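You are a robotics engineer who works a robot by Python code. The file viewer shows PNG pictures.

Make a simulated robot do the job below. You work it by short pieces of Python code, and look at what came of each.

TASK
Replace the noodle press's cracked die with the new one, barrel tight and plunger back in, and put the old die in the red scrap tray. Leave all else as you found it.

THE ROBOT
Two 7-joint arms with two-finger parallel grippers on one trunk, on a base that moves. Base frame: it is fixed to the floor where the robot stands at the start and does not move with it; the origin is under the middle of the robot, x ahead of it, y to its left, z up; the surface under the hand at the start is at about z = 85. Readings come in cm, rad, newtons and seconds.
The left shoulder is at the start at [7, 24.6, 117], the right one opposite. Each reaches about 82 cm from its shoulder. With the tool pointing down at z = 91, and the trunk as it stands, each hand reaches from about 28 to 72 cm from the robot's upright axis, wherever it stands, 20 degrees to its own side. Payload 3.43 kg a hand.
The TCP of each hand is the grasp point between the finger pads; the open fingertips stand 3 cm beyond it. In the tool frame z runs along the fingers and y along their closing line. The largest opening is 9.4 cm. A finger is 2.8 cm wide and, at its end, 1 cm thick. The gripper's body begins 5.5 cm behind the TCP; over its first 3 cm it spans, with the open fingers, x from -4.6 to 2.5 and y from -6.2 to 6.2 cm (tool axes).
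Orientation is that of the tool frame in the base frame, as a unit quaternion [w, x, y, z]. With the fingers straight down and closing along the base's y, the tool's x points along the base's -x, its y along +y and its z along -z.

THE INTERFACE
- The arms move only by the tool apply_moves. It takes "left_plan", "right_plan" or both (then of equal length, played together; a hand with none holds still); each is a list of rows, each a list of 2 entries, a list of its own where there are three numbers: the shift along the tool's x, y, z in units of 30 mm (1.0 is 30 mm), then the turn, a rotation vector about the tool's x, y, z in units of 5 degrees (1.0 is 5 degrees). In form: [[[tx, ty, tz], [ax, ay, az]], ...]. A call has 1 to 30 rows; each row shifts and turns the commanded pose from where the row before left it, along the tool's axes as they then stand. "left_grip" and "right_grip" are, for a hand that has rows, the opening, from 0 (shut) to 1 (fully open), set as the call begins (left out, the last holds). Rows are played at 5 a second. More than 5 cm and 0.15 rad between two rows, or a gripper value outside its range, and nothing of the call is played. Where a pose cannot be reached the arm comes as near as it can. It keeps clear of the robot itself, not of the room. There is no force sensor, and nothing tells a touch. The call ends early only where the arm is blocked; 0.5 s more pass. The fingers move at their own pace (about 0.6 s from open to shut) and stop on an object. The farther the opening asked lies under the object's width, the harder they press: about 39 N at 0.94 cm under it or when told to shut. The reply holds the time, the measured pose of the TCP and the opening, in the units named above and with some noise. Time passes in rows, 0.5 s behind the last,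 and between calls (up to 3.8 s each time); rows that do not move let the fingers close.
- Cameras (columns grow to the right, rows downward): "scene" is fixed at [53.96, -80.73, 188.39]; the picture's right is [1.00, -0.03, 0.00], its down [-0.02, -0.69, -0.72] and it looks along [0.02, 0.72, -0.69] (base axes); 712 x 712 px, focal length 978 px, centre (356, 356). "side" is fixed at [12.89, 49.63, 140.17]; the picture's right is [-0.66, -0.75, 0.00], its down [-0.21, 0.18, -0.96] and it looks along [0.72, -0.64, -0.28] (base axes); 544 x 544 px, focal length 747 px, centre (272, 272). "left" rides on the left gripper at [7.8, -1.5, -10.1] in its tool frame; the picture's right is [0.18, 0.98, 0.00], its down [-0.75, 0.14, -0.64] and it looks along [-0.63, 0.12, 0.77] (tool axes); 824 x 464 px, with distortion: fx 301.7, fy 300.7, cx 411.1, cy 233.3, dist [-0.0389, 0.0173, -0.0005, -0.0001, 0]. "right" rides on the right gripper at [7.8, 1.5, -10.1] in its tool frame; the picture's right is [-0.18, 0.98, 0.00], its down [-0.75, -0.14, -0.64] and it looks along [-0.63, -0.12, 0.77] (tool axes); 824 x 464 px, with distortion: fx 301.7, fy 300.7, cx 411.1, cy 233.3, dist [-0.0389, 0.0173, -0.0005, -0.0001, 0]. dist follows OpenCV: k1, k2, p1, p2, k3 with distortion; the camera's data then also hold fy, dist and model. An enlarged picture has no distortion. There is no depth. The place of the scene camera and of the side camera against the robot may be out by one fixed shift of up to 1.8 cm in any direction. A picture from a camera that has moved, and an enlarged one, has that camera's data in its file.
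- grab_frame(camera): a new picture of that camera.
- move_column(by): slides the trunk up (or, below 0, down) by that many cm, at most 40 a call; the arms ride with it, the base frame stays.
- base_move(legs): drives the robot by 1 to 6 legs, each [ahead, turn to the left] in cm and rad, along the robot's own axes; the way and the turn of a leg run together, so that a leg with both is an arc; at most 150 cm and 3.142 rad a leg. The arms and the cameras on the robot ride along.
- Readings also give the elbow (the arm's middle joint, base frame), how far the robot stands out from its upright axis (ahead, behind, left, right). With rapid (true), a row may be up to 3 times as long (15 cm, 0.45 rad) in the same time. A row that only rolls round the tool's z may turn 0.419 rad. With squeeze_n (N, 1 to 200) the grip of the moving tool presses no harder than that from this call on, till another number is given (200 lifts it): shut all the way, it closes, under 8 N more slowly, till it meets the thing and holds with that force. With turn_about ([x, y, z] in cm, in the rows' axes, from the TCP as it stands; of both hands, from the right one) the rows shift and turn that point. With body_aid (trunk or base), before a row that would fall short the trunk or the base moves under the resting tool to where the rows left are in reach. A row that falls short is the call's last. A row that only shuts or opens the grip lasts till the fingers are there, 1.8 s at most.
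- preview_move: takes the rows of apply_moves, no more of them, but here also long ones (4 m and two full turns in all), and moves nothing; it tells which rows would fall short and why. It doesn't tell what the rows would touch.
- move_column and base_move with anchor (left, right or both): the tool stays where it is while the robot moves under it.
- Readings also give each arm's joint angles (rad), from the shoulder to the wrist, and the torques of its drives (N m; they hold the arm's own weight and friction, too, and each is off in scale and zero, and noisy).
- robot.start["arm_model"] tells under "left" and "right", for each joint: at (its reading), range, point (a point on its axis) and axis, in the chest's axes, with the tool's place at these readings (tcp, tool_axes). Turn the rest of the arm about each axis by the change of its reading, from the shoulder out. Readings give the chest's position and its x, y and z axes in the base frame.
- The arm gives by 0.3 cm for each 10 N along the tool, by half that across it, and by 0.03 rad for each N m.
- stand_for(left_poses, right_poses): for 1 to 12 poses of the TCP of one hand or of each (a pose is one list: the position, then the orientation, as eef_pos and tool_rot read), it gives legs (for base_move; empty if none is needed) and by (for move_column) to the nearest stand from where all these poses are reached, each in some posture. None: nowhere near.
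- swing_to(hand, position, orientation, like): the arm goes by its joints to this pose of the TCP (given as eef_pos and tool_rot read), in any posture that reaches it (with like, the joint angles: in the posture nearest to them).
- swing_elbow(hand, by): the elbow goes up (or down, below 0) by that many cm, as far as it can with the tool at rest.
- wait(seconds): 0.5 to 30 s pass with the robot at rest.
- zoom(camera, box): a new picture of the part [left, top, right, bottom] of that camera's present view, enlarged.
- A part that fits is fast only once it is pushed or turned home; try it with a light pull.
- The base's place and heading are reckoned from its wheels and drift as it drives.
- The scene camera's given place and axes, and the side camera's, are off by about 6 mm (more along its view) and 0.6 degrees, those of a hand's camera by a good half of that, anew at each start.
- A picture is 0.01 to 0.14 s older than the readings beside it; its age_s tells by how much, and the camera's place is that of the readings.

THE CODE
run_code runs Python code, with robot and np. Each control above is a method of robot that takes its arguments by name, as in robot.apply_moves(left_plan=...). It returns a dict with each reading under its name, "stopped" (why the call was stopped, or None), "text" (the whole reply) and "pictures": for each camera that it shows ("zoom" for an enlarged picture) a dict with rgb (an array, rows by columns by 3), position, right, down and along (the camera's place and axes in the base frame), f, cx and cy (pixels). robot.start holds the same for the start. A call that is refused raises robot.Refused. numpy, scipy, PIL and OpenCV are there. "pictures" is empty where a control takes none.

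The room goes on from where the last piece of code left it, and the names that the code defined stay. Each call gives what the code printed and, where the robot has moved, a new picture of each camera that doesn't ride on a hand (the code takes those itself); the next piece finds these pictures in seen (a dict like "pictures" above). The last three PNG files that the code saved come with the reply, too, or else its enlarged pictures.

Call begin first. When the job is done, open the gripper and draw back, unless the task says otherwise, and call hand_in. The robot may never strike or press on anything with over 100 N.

Request:
begin()

```text
The code runs in /workdir/runs/start0.
t: 0.0
left_eef_pos: [57.39, 19.13, 127.21]
left_tool_rot: [0.0, 0.0, 1.0, 0.0]
left_width: 9.38
left_joint angles: [2.585, 0.042, 0.272, 0.941, 0.511, -2.051, 0.885]
left_joint torques: [20.91, 0.05, 0.43, -7.04, -0.01, 0.08, 0.11]
left_elbow: [24.7, 25.11, 140.33]
right_eef_pos: [35.62, -23.09, 120.64]
right_tool_rot: [0.001, 0.0, 1.0, 0.0]
right_width: 9.4
right_joint angles: [2.92, 0.972, 0.813, 2.1, -0.108, -2.054, 1.576]
right_joint torques: [8.53, -4.6, 6.16, -6.05, -0.1, 0.13, -0.02]
right_elbow: [12.92, -47.31, 134.24]
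trunk travel left (down, up): [-75.0, 9.0]
robot x, y, heading: [-0.16, -0.23, 0.003]
stands out: [63.2, 27.2, 31.2, 55.1]
chest position: [0.05, -0.0, 117.02]
chest axes: [[1.0, 0.0, -0.0001], [0.0, 1.0, 0.0001], [0.0001, -0.0001, 1.0]]
at 0 s; pictures: scene, side
```

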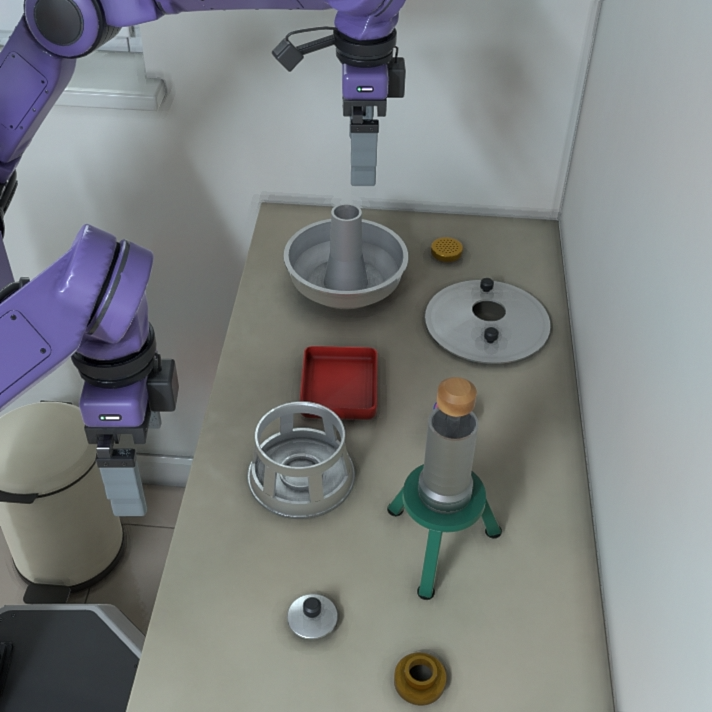

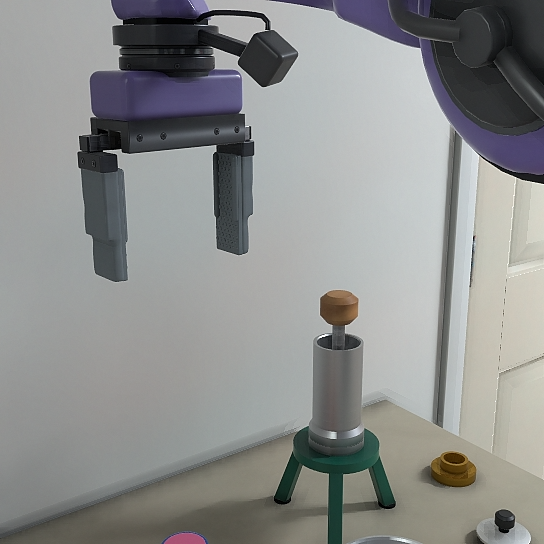

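```python
from PIL import Image
import json
def save(p,name):
    Image.fromarray(p['rgb']).save(name)
print(robot.start.keys())
print(robot.start['arm_model'])
z=robot.zoom(camera='scene',box=[370,360,530,620]); save(z['pictures']['zoom'],'a.png')
z=robot.zoom(camera='side',box=[250,270,430,544]); save(z['pictures']['zoom'],'b.png')
z=robot.zoom(camera='scene',box=[400,210,500,290]); save(z['pictures']['zoom'],'c.png')
print(z['text'])
```

```text
dict_keys(['stopped', 'text', 't', 'left_eef_pos', 'left_tool_rot', 'left_width', 'left_joint angles', 'left_joint torques', 'left_elbow', 'right_eef_pos', 'right_tool_rot', 'right_width', 'right_joint angles', 'right_joint torques', 'right_elbow', 'trunk travel left (down, up)', 'robot x, y, heading', 'stands out', 'chest position', 'chest axes', 'pictures', 'arm_model'])
{'left': {'at': [2.58553, 0.04259, 0.27245, 0.94091, 0.51068, -2.05129, 0.88418], 'range': [[-1.15192, 2.96706], [-0.40143, 2.56563], [-2.56563, 2.56563], [0.03491, 2.51327], [-2.86234, 2.86234], [-2.86234, 2.86234], [-3.00197, 3.00197]], 'point': [[6.99, 17.72, 0.01], [6.99, 24.64, 0.01], [11.56, 25.01, 7.38], [24.69, 25.07, 23.1], [34.97, 23.59, 27.04], [57.18, 19.22, 29.25], [57.18, 19.22, 23.75]], 'axis': [[0.0, -1.0, 0.0001], [-0.8494, 0.0, 0.5277], [-0.5272, -0.0426, -0.8487], [0.2069, 0.9622, -0.1769], [-0.9765, 0.1922, -0.0971], [-0.6699, -0.5492, 0.4996], [-0.0007, -0.0002, 1.0]], 'slides': [False, False, False, False, False, False, False], 'tcp': [57.19, 19.22, 10.25], 'tool_axes': [[-1.0, -0.0003, -0.0007], [-0.0003, 1.0, 0.0002], [0.0007, 0.0002, -1.0]]}, 'right': {'at': [2.92063, 0.9725, 0.81402, 2.09893, -0.10751, -2.05425, 1.57586], 'range': [[-1.15192, 2.96706], [-0.40143, 2.56563], [-2.56563, 2.56563], [0.03491, 2.51327], [-2.86234, 2.86234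], [-2.86234, 2.86234], [-3.00197, 3.00197]], 'point': [[6.99, -17.7, 0.01], [6.99, -24.62, 0.01], [8.06, -31.8, 4.78], [12.93, -47.33, 17.22], [21.19, -40.59, 20.34], [35.52, -23.08, 22.6], [35.53, -23.07, 17.1]], 'axis': [[0.0, -1.0, 0.0001], [0.9757, 0.0, -0.219], [0.1233, -0.8263, 0.5496], [-0.5852, 0.3867, 0.7127], [0.6301, 0.7701, 0.0995], [0.8664, 0.0051, -0.4994], [0.0009, 0.0008, -1.0]], 'slides': [False, False, False, False, False, False, False], 'tcp': [35.54, -23.06, 3.6], 'tool_axes': [[-1.0, -0.0005, -0.0009], [-0.0005, 1.0, 0.0008], [0.0009, 0.0008, -1.0]]}}
7.12 times; it has an f, cx and cy of its own
at 0 s; pictures: a.png, b.png, c.png
```

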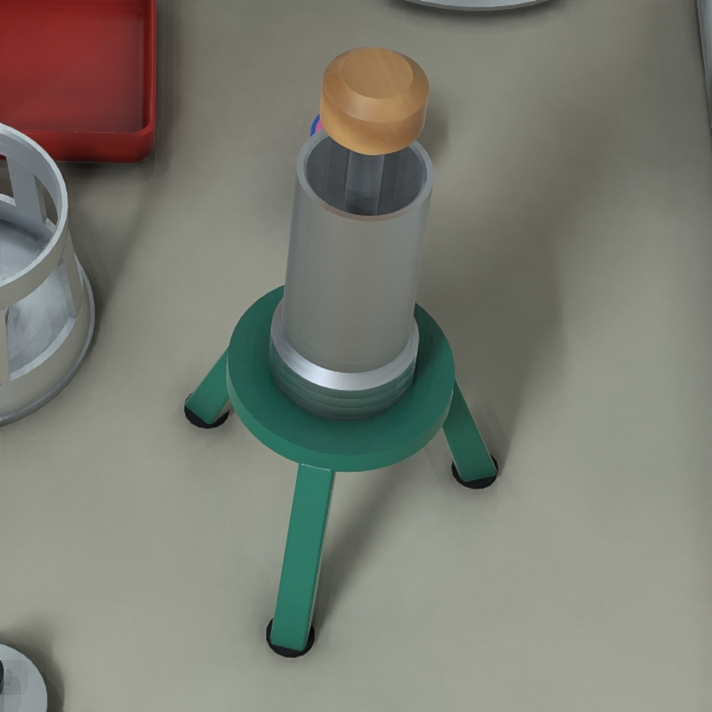

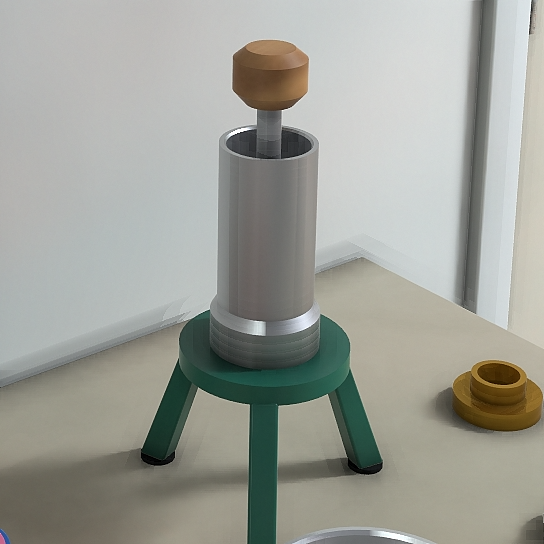

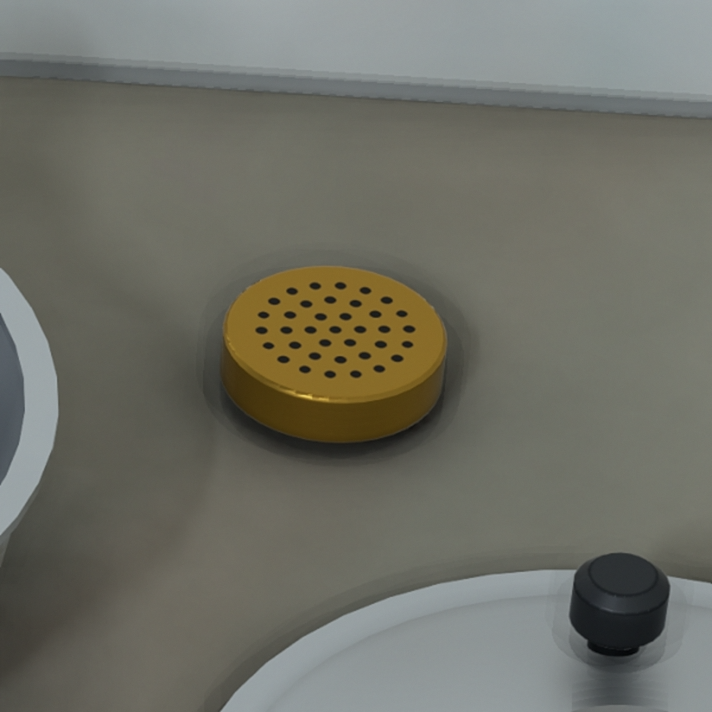

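```python
z=robot.zoom(camera='scene',box=[270,570,470,712]); save(z['pictures']['zoom'],'a.png')
z=robot.zoom(camera='scene',box=[230,180,570,530]); save(z['pictures']['zoom'],'b.png')
z=robot.zoom(camera='side',box=[140,380,544,544]); save(z['pictures']['zoom'],'c.png')
```

```text
at 0 s; pictures: a.png, b.png, c.png
```

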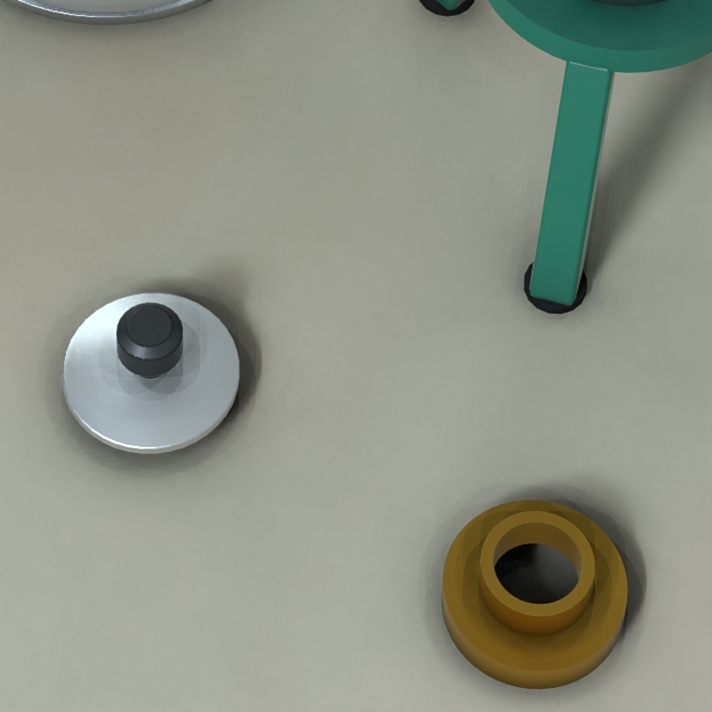

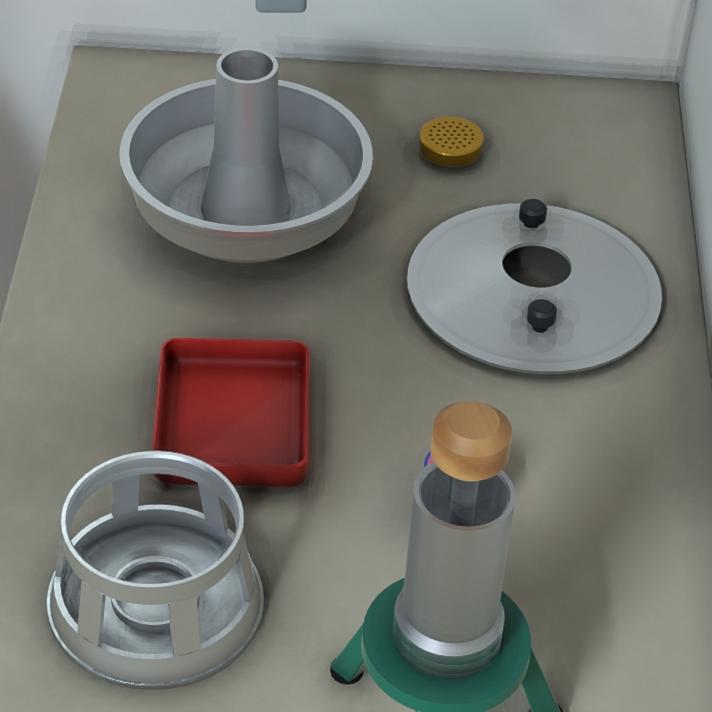

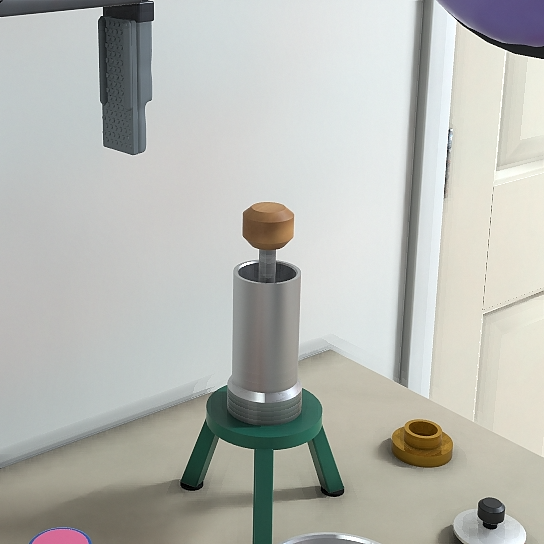

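```python
l=robot.grab_frame(camera='left'); save(l['pictures']['left'],'a.png')
r=robot.grab_frame(camera='right'); save(r['pictures']['right'],'b.png')
print({k:v for k,v in l['pictures']['left'].items() if k!='rgb'})
print({k:v for k,v in robot.start['pictures']['scene'].items() if k!='rgb'})
```

```text
{'position': array([ 49.44,  17.74, 137.2 ]), 'right': array([-0.1849,  0.9828,  0.0014]), 'down': array([0.7529, 0.1408, 0.643 ]), 'along': array([ 0.6317,  0.1198, -0.7659]), 'f': 301.7, 'cx': 411.1, 'cy': 233.3, 'fy': 300.7, 'dist': array([-0.0389,  0.0173, -0.0005, -0.0001,  0.    ]), 'model': 'radial', 'age_s': 0.032}
{'position': array([ 53.96, -80.73, 188.39]), 'right': array([ 0.9997, -0.0258,  0.    ]), 'down': array([-0.0179, -0.6935, -0.7202]), 'along': array([ 0.0186,  0.72  , -0.6938]), 'f': 978.1, 'cx': 356.0, 'cy': 356.0, 'age_s': 0.038}
at 0 s; pictures: a.png, b.png
```

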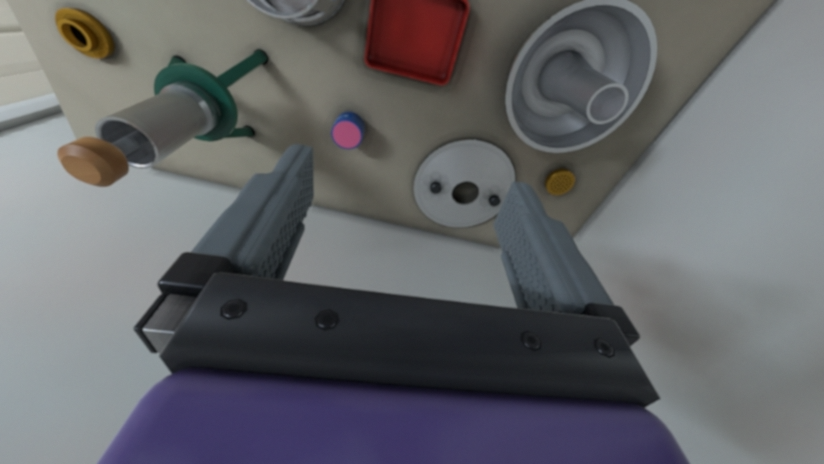

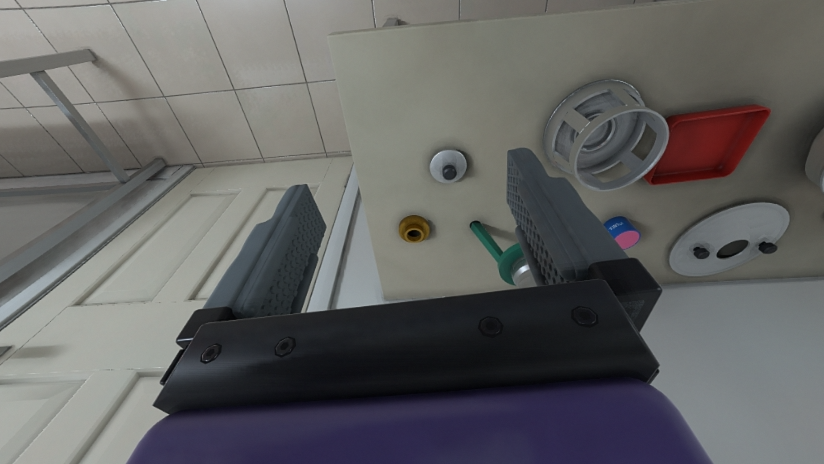

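```python
import cv2
from scipy.spatial.transform import Rotation as R
np.set_printoptions(precision=2,suppress=True,linewidth=150)
def ray(p,u,v):
    if 'dist' in p and p.get('dist') is not None:
        K=np.array([[p['f'],0,p['cx']],[0,p.get('fy',p['f']),p['cy']],[0,0,1]])
        x,y=cv2.undistortPoints(np.array([[[u,v]]],float),K,np.array(p['dist'],float))[0,0]
    else:
        x,y=(u-p['cx'])/p['f'],(v-p['cy'])/p.get('fy',p['f'])
    d=np.array(p['right'])*x+np.array(p['down'])*y+np.array(p['along'])
    return np.array(p['position'],float),d/np.linalg.norm(d)
def onz(p,u,v,z):
    o,d=ray(p,u,v); return o+d*(z-o[2])/d[2]
def tri(*obs):
    A=np.zeros((3,3));b=np.zeros(3);rs=[]
    for p,u,v in obs:
        o,d=ray(p,u,v);M=np.eye(3)-np.outer(d,d);A+=M;b+=M@o;rs.append((o,M))
    X=np.linalg.solve(A,b)
    return X,[round(float(np.linalg.norm(M@(X-o))),2) for o,M in rs]
def proj(p,X):
    X=np.atleast_2d(np.array(X,float))-np.array(p['position'])
    c=np.stack([X@p['right'],X@p['down'],X@p['along']],1)
    x,y=c[:,0]/c[:,2],c[:,1]/c[:,2]
    if 'dist' in p and p.get('dist') is not None:
        k1,k2,p1,p2,k3=p['dist'];r2=x*x+y*y;s=1+k1*r2+k2*r2**2+k3*r2**3
        x,y=x*s+2*p1*x*y+p2*(r2+2*x*x),y*s+p1*(r2+2*y*y)+2*p2*x*y
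    return np.stack([x*p['f']+p['cx'],y*p.get('fy',p['f'])+p['cy']],1)
S0=robot.start['pictures']['scene'];D0=robot.start['pictures']['side'];L0=l['pictures']['left'];R0=r['pictures']['right']
print('knob top',tri((S0,456.7,387),(D0,339,294)), tri((S0,456.7,387),(D0,339,294),(L0,88,164)))
print('barrel top',tri((S0,453,423.5),(D0,338,341.5)),tri((S0,453,423.5),(D0,338,341.5),(L0,130,141)))
print('brass ring',tri((S0,421,668),(D0,454,458),(R0,414,234),(L0,77,33)))
print('small lid knob',tri((S0,312,605),(D0,504.5,515),(R0,449,173)))
print('new die',tri((S0,447,246),(L0,562,183)))
print('foot',tri((S0,426,593),(D0,386,503),(R0,476,226),(L0,176,61)))
print('foot2',tri((S0,493.5,532),(D0,283,499),(L0,247,131)))
print('foot3',tri((S0,395,510),(L0,261,57)))
print('tray',[onz(S0,u,v,87.5) for u,v in [(305,347),(377,348),(377,412),(300,411)]])
print('can',tri((L0,347,134),(R0,627,239),(D0,184,541)))
```

```text
knob top (array([ 66.87,  -8.61, 114.62]), [0.57, 0.57]) (array([ 66.64,  -8.05, 114.14]), [0.46, 0.99, 0.74])
barrel top (array([ 66.88,  -8.69, 108.97]), [0.58, 0.58]) (array([ 66.74,  -8.28, 108.63]), [0.51, 0.83, 0.54])
brass ring (array([ 62.89, -26.97,  88.57]), [0.36, 0.65, 0.44, 0.76])
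small lid knob (array([ 50.77, -19.68,  89.99]), [0.28, 0.33, 0.2])
new die (array([73.1 , 52.01, 86.37]), [0.26, 0.26])
foot (array([ 64.63, -15.72,  86.26]), [0.61, 0.47, 0.32, 0.24])
foot2 (array([73.91, -6.7 , 86.04]), [0.65, 0.55, 0.13])
foot3 (array([61.44, -2.98, 85.62]), [0.4, 0.4])
tray [array([49.06, 26.11, 87.5 ]), array([59.86, 25.62, 87.5 ]), array([59.32, 12.57, 87.5 ]), array([48.51, 13.04, 87.5 ])]
can (array([70.18, 11.01, 90.12]), [0.47, 0.36, 0.66])
at 0 s; pictures: none, as the robot has not moved
```

```python
print('table',[onz(S0,u,v,85) for u,v in [(262,203),(127,712),(558,220),(612,712)]], onz(R0,329,34,85),onz(R0,385,300,85))
st=dict(robot.start)
def upd(res):
    for k,v in res.items():
        if k not in('pictures',): st[k]=v
    return res
def Q2R(q): return R.from_quat([q[1],q[2],q[3],q[0]])
def R2Q(r):
    q=r.as_quat(); return [float(q[3]),float(q[0]),float(q[1]),float(q[2])]
def pose(h): return np.array(st[h+'_eef_pos'],float),Q2R(st[h+'_tool_rot'])
DOWN=Q2R([0,0,1,0])
def down(yaw=0,pitch=0):
    # yaw about base z (deg); pitch>0 tips the fingers forward (away from the camera side)
    return R.from_euler('z',yaw,degrees=True)*R.from_euler('y',-pitch,degrees=True)*DOWN
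def rows_between(p0,r0,p1,r1,step=2.0,astep=0.1,n=None):
    p0=np.array(p0,float);p1=np.array(p1,float)
    rv=(r0.inv()*r1).as_rotvec()
    if n is None: n=int(max(1,np.ceil(np.linalg.norm(p1-p0)/step),np.ceil(np.linalg.norm(rv)/astep)))
    rows=[];r=r0
    for i in range(n):
        t=r.inv().apply((p1-p0)/n)/3.0
        rows.append([[float(x) for x in t],[float(x) for x in np.degrees(rv/n)/5]])
        r=r*R.from_rotvec(rv/n)
    return rows
def show(h=None):
    for k in ([h] if h else ['left','right']):
        p,r=pose(k);m=r.as_matrix()
        print(k,'p',p,'z',m[:,2],'y',m[:,1],'w',st[k+'_width'],'q',np.array(st[k+'_joint angles']),'tq',np.array(st[k+'_joint torques']))
def play(h,rows,grip=None,**kw):
    for i in range(0,len(rows),30):
        a={h+'_plan':rows[i:i+30]}
        if grip is not None: a[h+'_grip']=grip
        res=upd(robot.apply_moves(**a,**kw))
        if res['stopped']: print('STOPPED',res['stopped']);break
    return res
def go(h,p=None,r=None,step=2.0,astep=0.1,grip=None,**kw):
    p0,r0=pose(h)
    p=p0 if p is None else np.array(p,float); r=r0 if r is None else r
    res=play(h,rows_between(p0,r0,p,r,step,astep),grip,**kw)
    p2,r2=pose(h)
    e=np.linalg.norm(p2-p);ea=(r2.inv()*r).magnitude()
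    if e>0.4 or ea>0.03: print('OFF by',p2-p,round(ea,3)); print(res['text'][:400])
    return res
def prev(h,p,r):
    p0,r0=pose(h)
    rows=rows_between(p0,r0,p,r,n=10)
    return robot.preview_move(**{h+'_plan':rows})['text']
def snap(c,name=None):
    p=robot.grab_frame(camera=c)['pictures'][c]
    if name: save(p,name)
    return p
def zm(c,box,name=None):
    p=robot.zoom(camera=c,box=[int(round(b)) for b in box])['pictures']['zoom']
    if name: save(p,name)
    return p
def zat(c,p,X,half,name=None):
    u,v=proj(p,X)[0]; H,W=p['rgb'].shape[:2]
    u=min(max(u,half),W-half);v=min(max(v,half),H-half)
    return zm(c,[u-half,v-half,u+half,v+half],name)
print(prev('right',[66.7,-8.3,128],down()))
print(robot.stand_for(right_poses=[[66.7,-8.3,128]+R2Q(down()),[66.7,-8.3,105]+R2Q(down()),[66.7,-8.3,98]+R2Q(down())],left_poses=[[62,-4,92]+R2Q(down(-50,60))]))
```

```text
table [array([40.67, 67.1 , 85.  ]), array([ 29.95, -29.5 ,  85.  ]), array([93.59, 60.53, 85.  ]), array([ 83.57, -30.89,  85.  ])] [ 30.74 -32.63  85.  ] [ 85.2  -38.55  85.  ]
right hand would fall short: row 9, 10 (row 9: the arm is stretched; short by 2.8 cm and 0.0 rad; no clear posture reaches the last pose from here; it does with the base 20.0 cm ahead and 0.0 to the left; with body_aid the robot looks for a place from which the rows are in reach)
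{'stopped': None, 'text': 'legs: [[0.0, 0.321], [23.72, 0.0], [0.0, -0.321]]\nby: 0.0', 'legs': [[0.0, 0.321], [23.72, 0.0], [0.0, -0.321]], 'by': 0.0, 'pictures': {}}
at 0 s; pictures: scene, side
```

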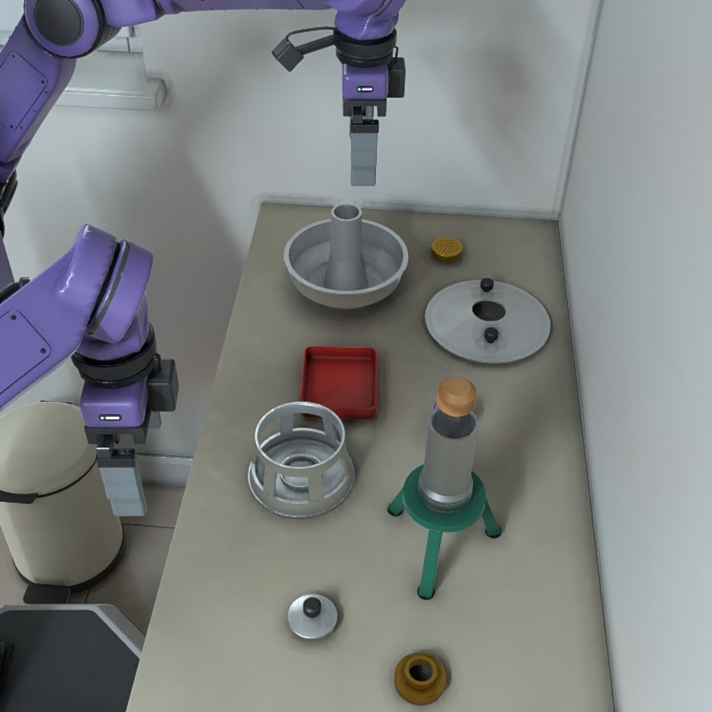

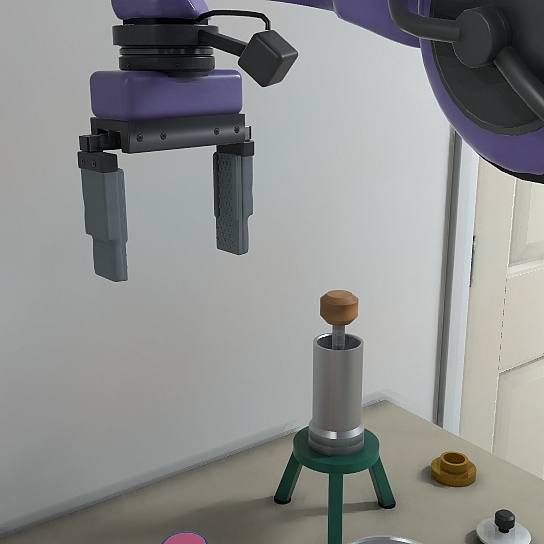

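```python
go('right',[35.6,-23.1,120.6],down(135),astep=0.14); show('right')
p=snap('right','a.png')
```

```text
right p [ 35.66 -23.09 120.63] z [-0.01  0.   -1.  ] y [-0.7  -0.71  0.  ] w 9.4 q [ 2.34  1.11  1.46  2.09 -0.04 -2.42 -0.37] tq [ 9.66 -2.87  7.22 -4.32 -0.2   0.15 -0.06]
at 4 s; pictures: scene, side, a.png
```

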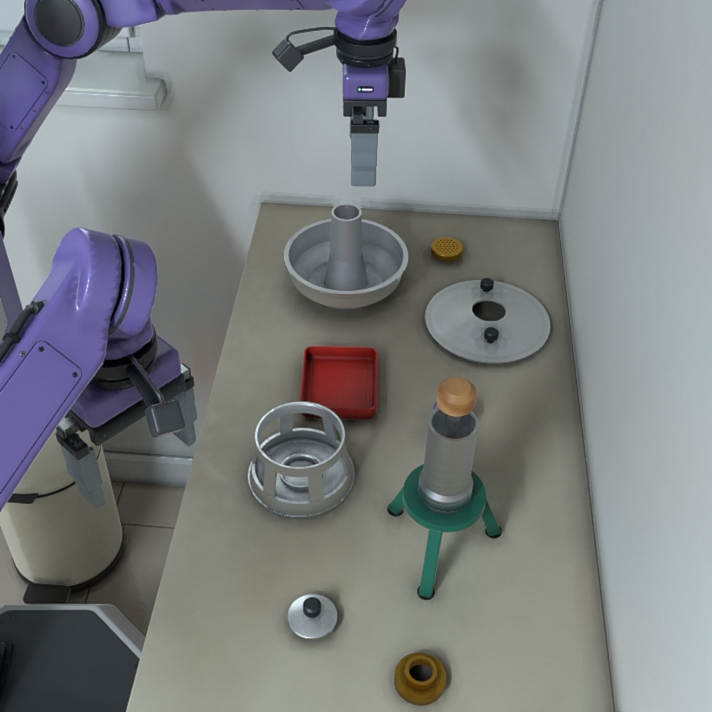

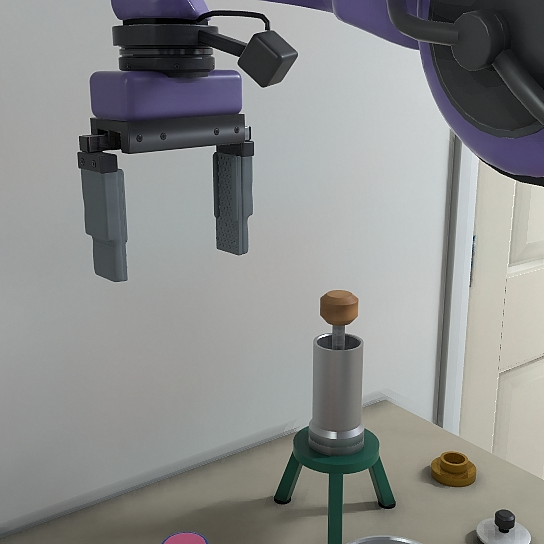

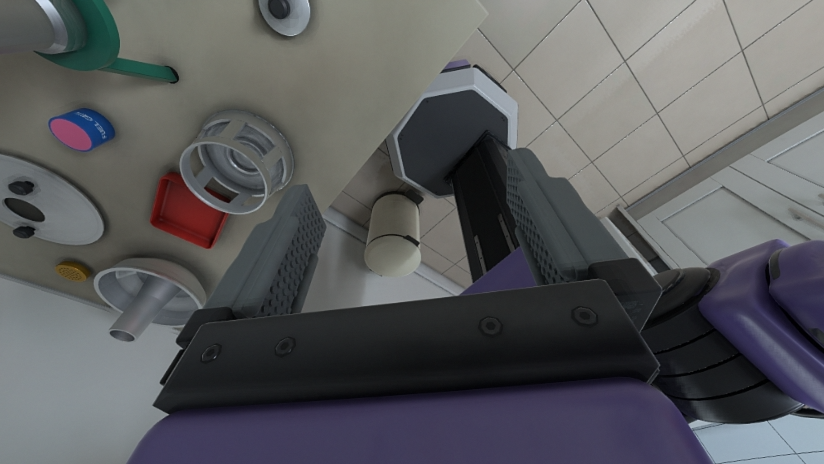

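```python
P1=p
for z in (0,20,30): print(z,'leg',onz(R0,392,22,z))
print('base corners',tri((S0,112,605),(P1,407,180)),tri((S0,143,637),(P1,387,140)))
for z in (15,20,25,30): print(z,[onz(P1,u,v,z)[:2] for u,v in [(387,140),(396,172),(440,197),(517,103),(475,67),(440,74),(485,130),(455,178)]])
print('stand',tri((S0,300,436),(P1,226,178)), onz(S0,301,478,85))
print('chest',tri((S0,8,262),(P1,521,248)))
zm('right',[340,0,580,300],'a.png')
go('right',[35.6,-23.1,122],down(0),astep=0.14)
zm('right',[300,0,500,120],'b.png')
```

```text
0 leg [ 36.79 -29.88   0.  ]
20 leg [ 35.43 -28.6   20.  ]
30 leg [ 34.75 -27.95  30.  ]
base corners (array([11.54, 15.91, 35.5 ]), [1.43, 1.43]) (array([23.49,  3.63, 44.92]), [2.12, 2.12])
15 [array([20.41, 15.92]), array([ 9.71, 25.95]), array([-13.7 ,  25.36]), array([-11.64, -23.63]), array([  9.29, -23.74]), array([ 17.85, -15.1 ]), array([-8.96, -9.28]), array([-13.01,  13.89])]
20 [array([21.27, 13.96]), array([11.03, 23.56]), array([-11.37,  22.99]), array([ -9.4 , -23.88]), array([ 10.62, -23.98]), array([ 18.82, -15.72]), array([ -6.84, -10.16]), array([-10.71,  12.01])]
25 [array([22.13, 12.  ]), array([12.35, 21.16]), array([-9.04, 20.62]), array([ -7.15, -24.13]), array([ 11.96, -24.23]), array([ 19.78, -16.35]), array([ -4.71, -11.03]), array([-8.41, 10.14])]
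30 [array([22.98, 10.03]), array([13.67, 18.76]), array([-6.71, 18.25]), array([ -4.91, -24.39]), array([ 13.3 , -24.48]), array([ 20.75, -16.97]), array([ -2.58, -11.9 ]), array([-6.11,  8.26])]
stand (array([49.05,  0.4 , 96.29]), [0.16, 0.16]) [48.7   3.04 85.  ]
chest (array([ 35.58, -27.13, 137.81]), [8.76, 8.76])
at 8 s; pictures: scene, side, a.png, b.png
```

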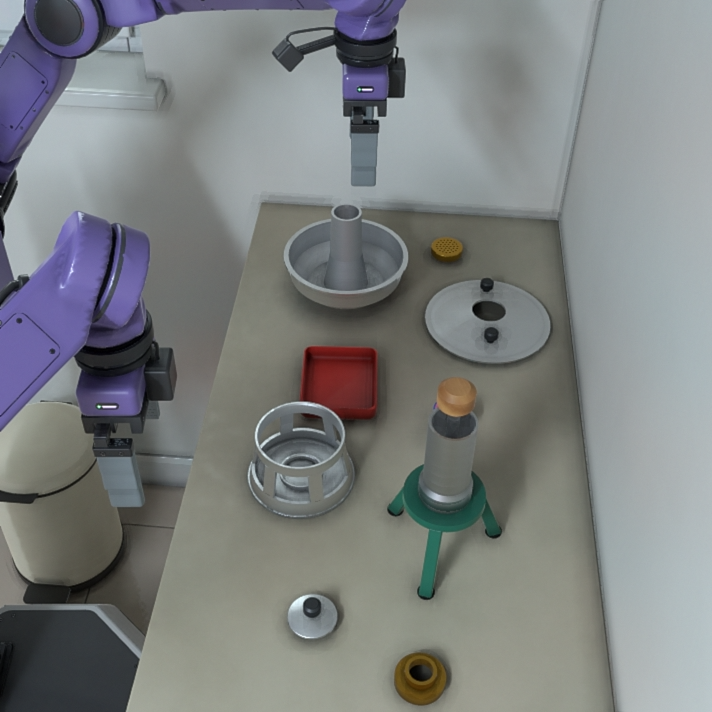

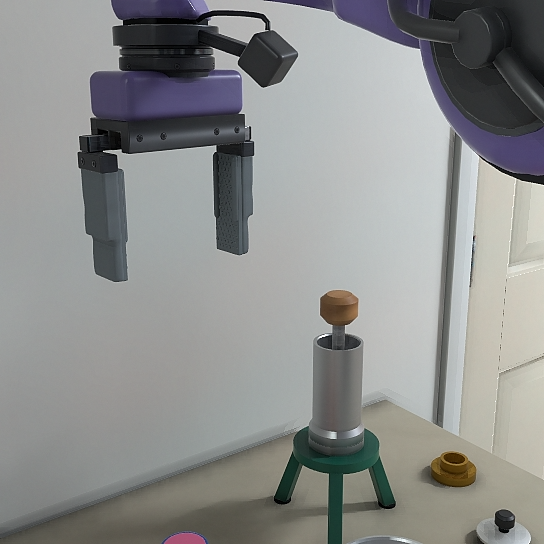

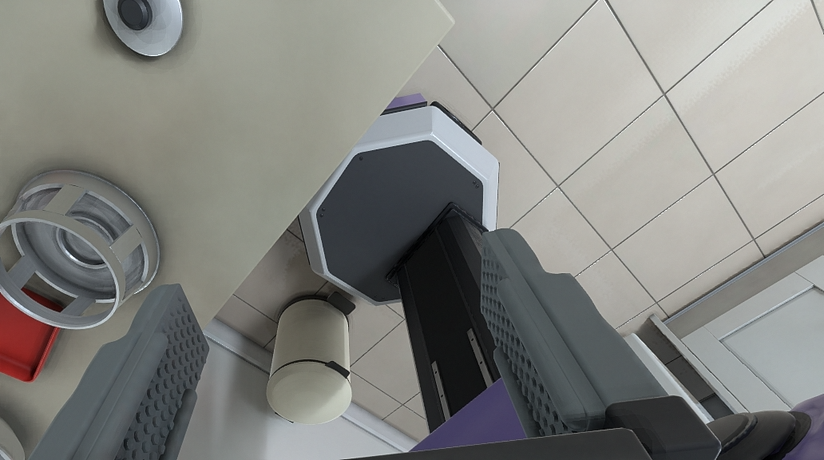

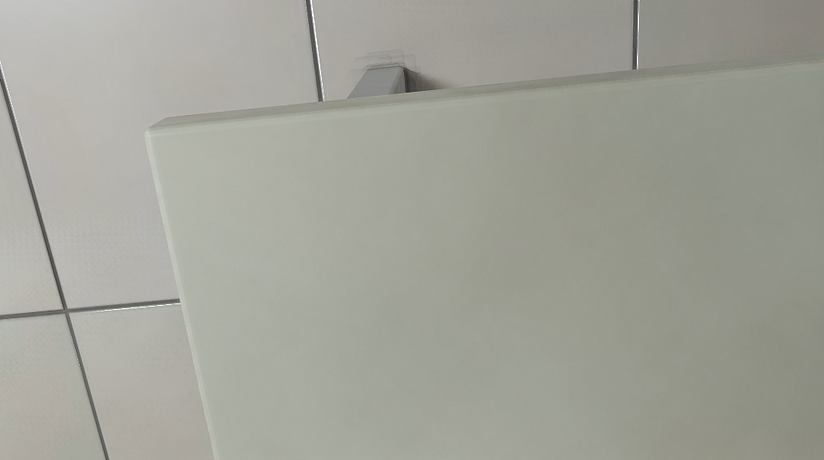

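```python
go('left',[45,22,127],down(0))
res=upd(robot.base_move(legs=[[0,0.207],[19.4,0],[0,-0.207]])); print(res['text'])
```

```text
t: 13.8
left_eef_pos: [63.54, 26.37, 127.15]
left_tool_rot: [0.0, 0.0, 1.0, 0.0]
left_width: 9.38
left_joint angles: [2.958, 0.457, 0.513, 1.606, 0.147, -1.944, 1.107]
left_joint torques: [13.24, -2.84, 2.7, -5.87, 0.04, 0.06, 0.03]
left_elbow: [33.11, 40.46, 142.7]
right_eef_pos: [54.38, -18.78, 121.83]
right_tool_rot: [0.002, 0.001, 1.0, 0.0]
right_width: 9.4
right_joint angles: [2.712, 1.044, 1.08, 2.068, -0.056, -2.243, 1.77]
right_joint torques: [9.01, -4.5, 6.49, -5.33, -0.09, 0.09, -0.02]
right_elbow: [34.26, -43.93, 131.63]
trunk travel left (down, up): [-75.0, 9.0]
robot x, y, heading: [18.71, 3.81, -0.002]
stands out: [50.6, 27.2, 43.8, 55.7]
chest position: [18.75, 4.21, 117.1]
chest axes: [[1.0, 0.0003, -0.0004], [-0.0003, 1.0, -0.0004], [0.0004, 0.0004, 1.0]]
at 14 s; pictures: scene, side
```

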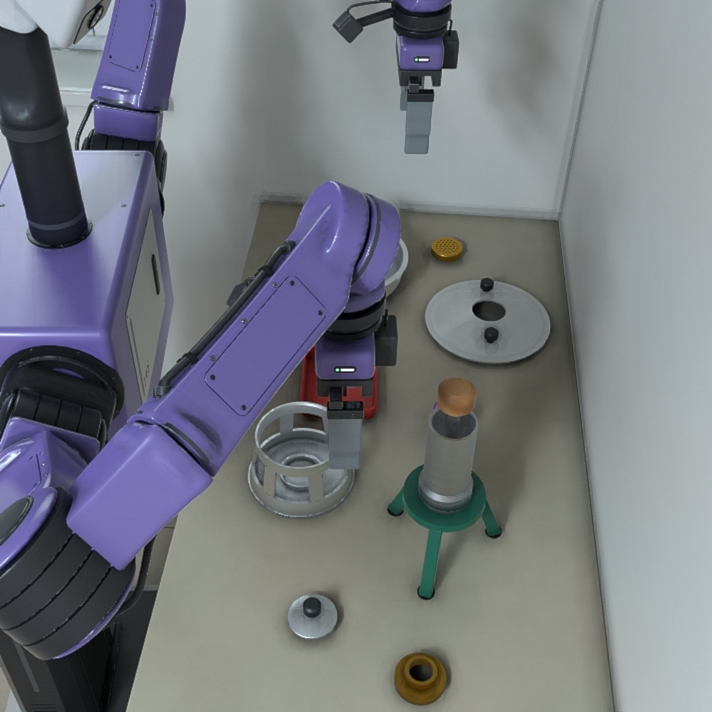

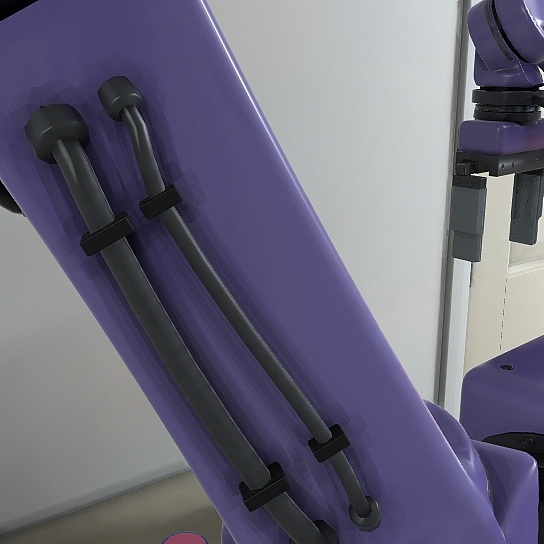

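```python
go('right',[57,-14,110],down(25,25)); show('right')
A1=snap('right','a.png')
A1z=zat('right',A1,[66.7,-8.3,96],70,'b.png')
```

```text
right p [ 56.98 -14.08 110.09] z [ 0.38  0.18 -0.91] y [-0.43  0.9  -0.  ] w 9.4 q [ 2.37  1.27  1.18  2.48 -0.98 -1.56  1.23] tq [ 8.11 -3.03  6.72 -3.91 -0.47  0.33  0.  ]
at 16 s; pictures: scene, side, a.png, b.png
```

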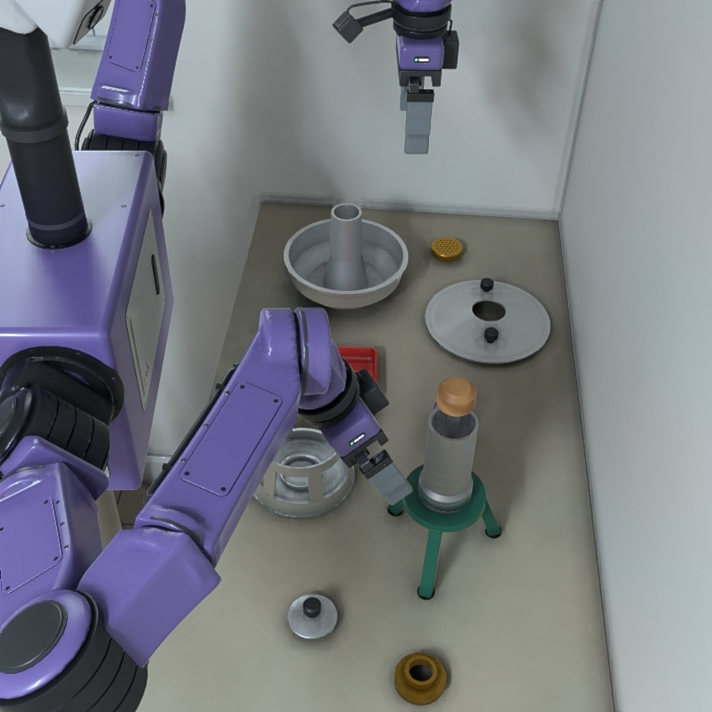

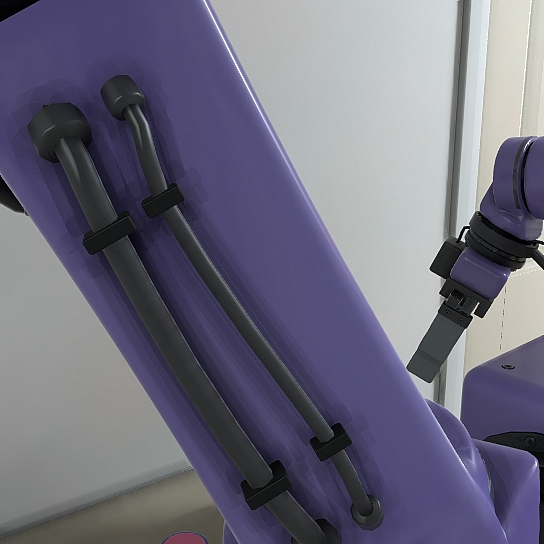

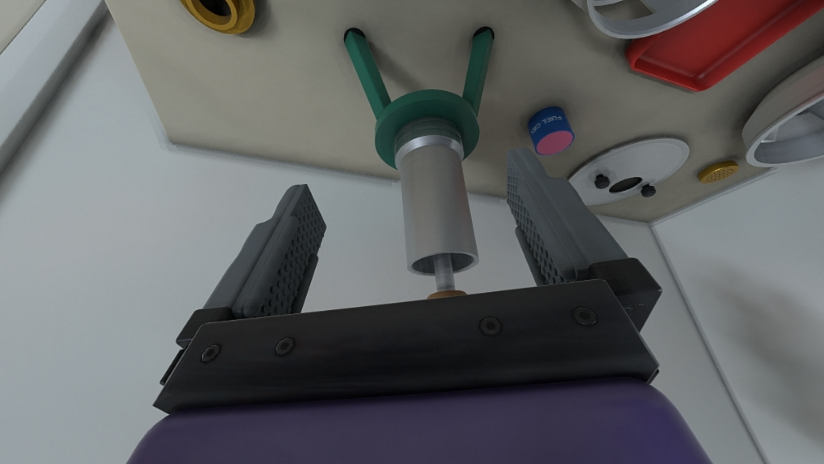

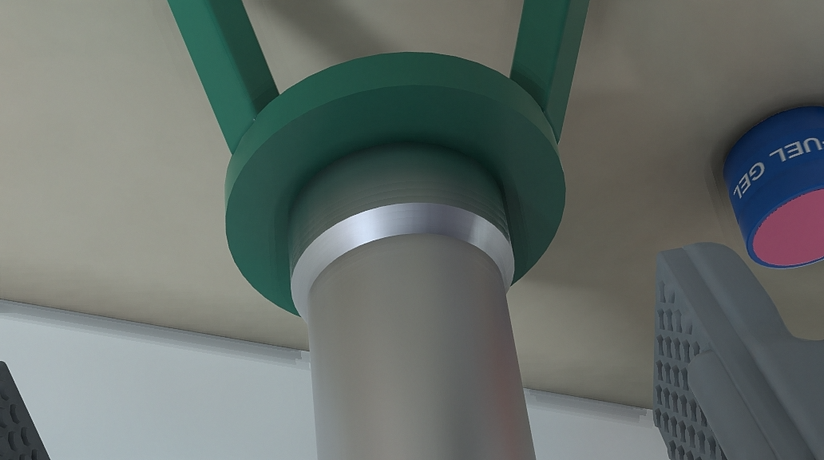

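```python
go('right',[56,-30,114],down(0,0)); show('right')
print(prev('left',[66.7,-8.3,128],down(-30)))
print(prev('left',[66.7,-8.3,122],down(-30)))
print(prev('right',[63,-22,100],down(-106,-55)))
print(robot.stand_for(left_poses=[[66.7,-8.3,130]+R2Q(down(-30)),[66.7,-8.3,105]+R2Q(down(-30)),[66.7,-8.3,98]+R2Q(down()),[73,52,88.5]+R2Q(down())],right_poses=[[65.3,-13.3,91]+R2Q(down(-106,-55))]))
```

```text
right p [ 55.91 -30.17 114.  ] z [ 0.  0. -1.] y [0. 1. 0.] w 9.4 q [ 2.61  1.43  1.    2.13 -0.29 -2.41  1.64] tq [ 9.28 -7.55  7.48 -3.56 -0.01  0.1   0.08]
left hand would fall short: row 10 (row 10: the arm would meet the robot's body; short by 2.4 cm and 0.035 rad; no clear posture reaches the last pose from here; it does with the base 10.0 cm ahead and 0.0 to the left; it does with the tool turned by [0.14, -0.506, 0.0] rad about the base axes; with body_aid the robot looks for a place from which the rows are in reach)
every row is in reach
every row is in reach
{'stopped': None, 'text': 'legs: [[7.5, 0.0], [0.0, -0.524]]\nby: 0.0', 'legs': [[7.5, 0.0], [0.0, -0.524]], 'by': 0.0, 'pictures': {}}
at 18 s; pictures: scene, side
```

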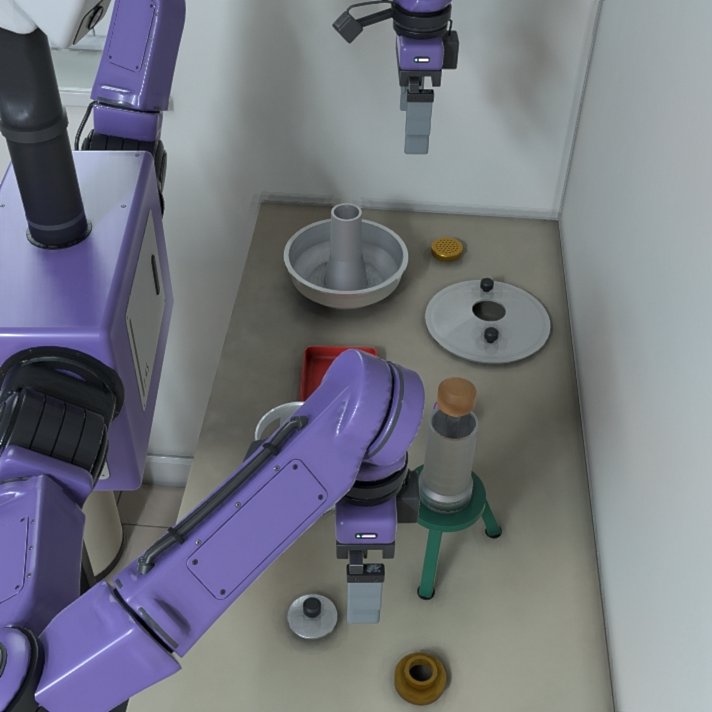

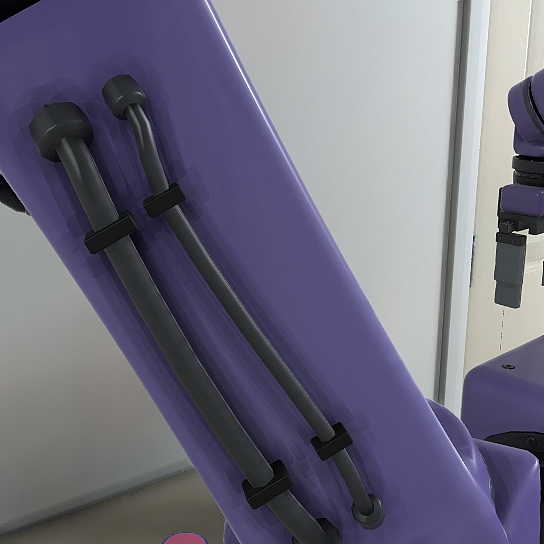

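```python
upd(robot.base_move(legs=[[0,-0.3]]))
upd(robot.move_column(by=4)); show(); print(st['robot x, y, heading'],st['chest position'])
for pp,yw in [([66.7,-8.3,130],-30),([66.7,-8.3,105],-30),([66.7,-8.3,98],-30),([73,52,88.5],0),([54,19,89],-30)]:
    print(pp,prev('left',pp,down(yw)))
print(prev('right',[65.3,-13.3,91],down(-106,-55)))
```

```text
left p [ 68.12  11.88 131.03] z [ 0.  0. -1.] y [0.3  0.95 0.  ] w 9.38 q [ 2.96  0.46  0.51  1.6   0.15 -1.95  1.11] tq [14.63 -3.06  3.26 -6.17  0.07  0.01  0.12]
right p [ 44.03 -39.65 118.03] z [-0.  0. -1.] y [ 0.3   0.95 -0.  ] w 9.4 q [ 2.6   1.43  1.01  2.13 -0.29 -2.42  1.65] tq [ 9.22 -7.41  7.85 -3.53  0.    0.03  0.03]
[18.67, 4.34, -0.306] [18.94, 4.15, 120.99]
[66.7, -8.3, 130] every row is in reach
[66.7, -8.3, 105] every row is in reach
[66.7, -8.3, 98] every row is in reach
[73, 52, 88.5] every row is in reach
[54, 19, 89] every row is in reach
every row is in reach
at 21 s; pictures: scene, side
```

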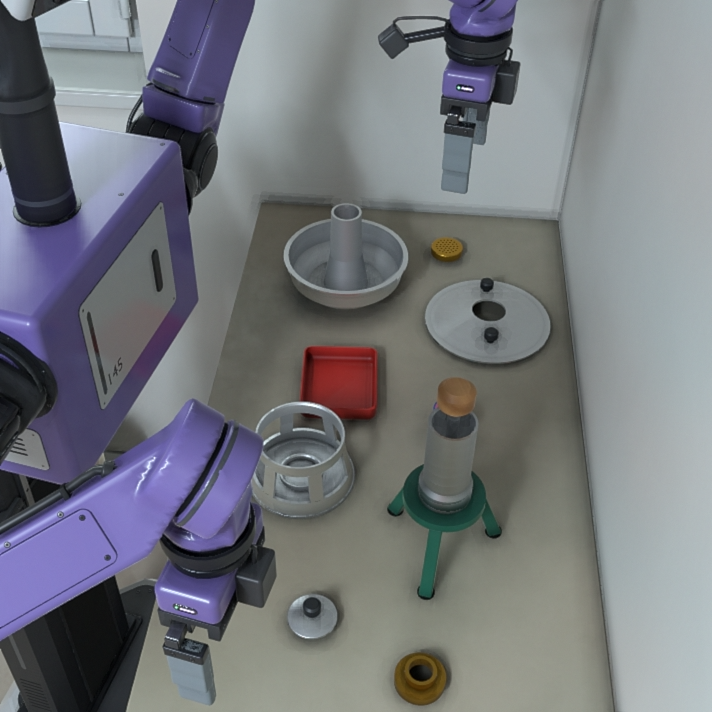

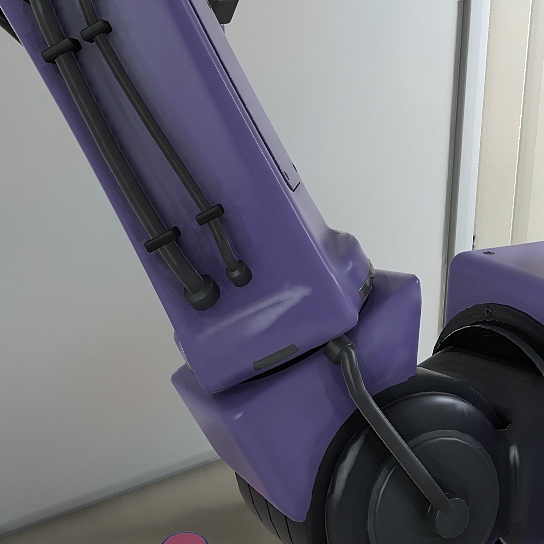

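```python
V=[]
go('left',[66.7,-8.3,123],down(-30)); show('left')
p=snap('left','a.png'); z=zat('left',p,[66.7,-8.3,103],110,'b.png'); V.append((p,z))
print({k:v for k,v in z.items() if k!='rgb'})
print({k:v for k,v in p.items() if k!='rgb'})
```

```text
left p [ 66.62  -8.48 122.96] z [-0.  0. -1.] y [0.5  0.87 0.  ] w 9.38 q [ 2.51  0.13  0.9   1.36 -0.01 -1.76  1.16] tq [19.36  3.79  3.45 -5.79 -0.07  0.21  0.01]
{'position': array([ 59.15,  -5.8 , 133.12]), 'right': array([0.33, 0.94, 0.  ]), 'down': array([ 0.73, -0.25,  0.64]), 'along': array([ 0.61, -0.21, -0.77]), 'f': 616.2, 'cx': 410.0, 'cy': 487.0, 'age_s': 0.021}
{'position': array([ 59.15,  -5.8 , 133.12]), 'right': array([0.33, 0.94, 0.  ]), 'down': array([ 0.73, -0.25,  0.64]), 'along': array([ 0.61, -0.21, -0.77]), 'f': 301.7, 'cx': 411.1, 'cy': 233.3, 'fy': 300.7, 'dist': array([-0.04,  0.02, -0.  , -0.  ,  0.  ]), 'model': 'radial', 'age_s': 0.021}
at 24 s; pictures: scene, side, a.png, b.png
```

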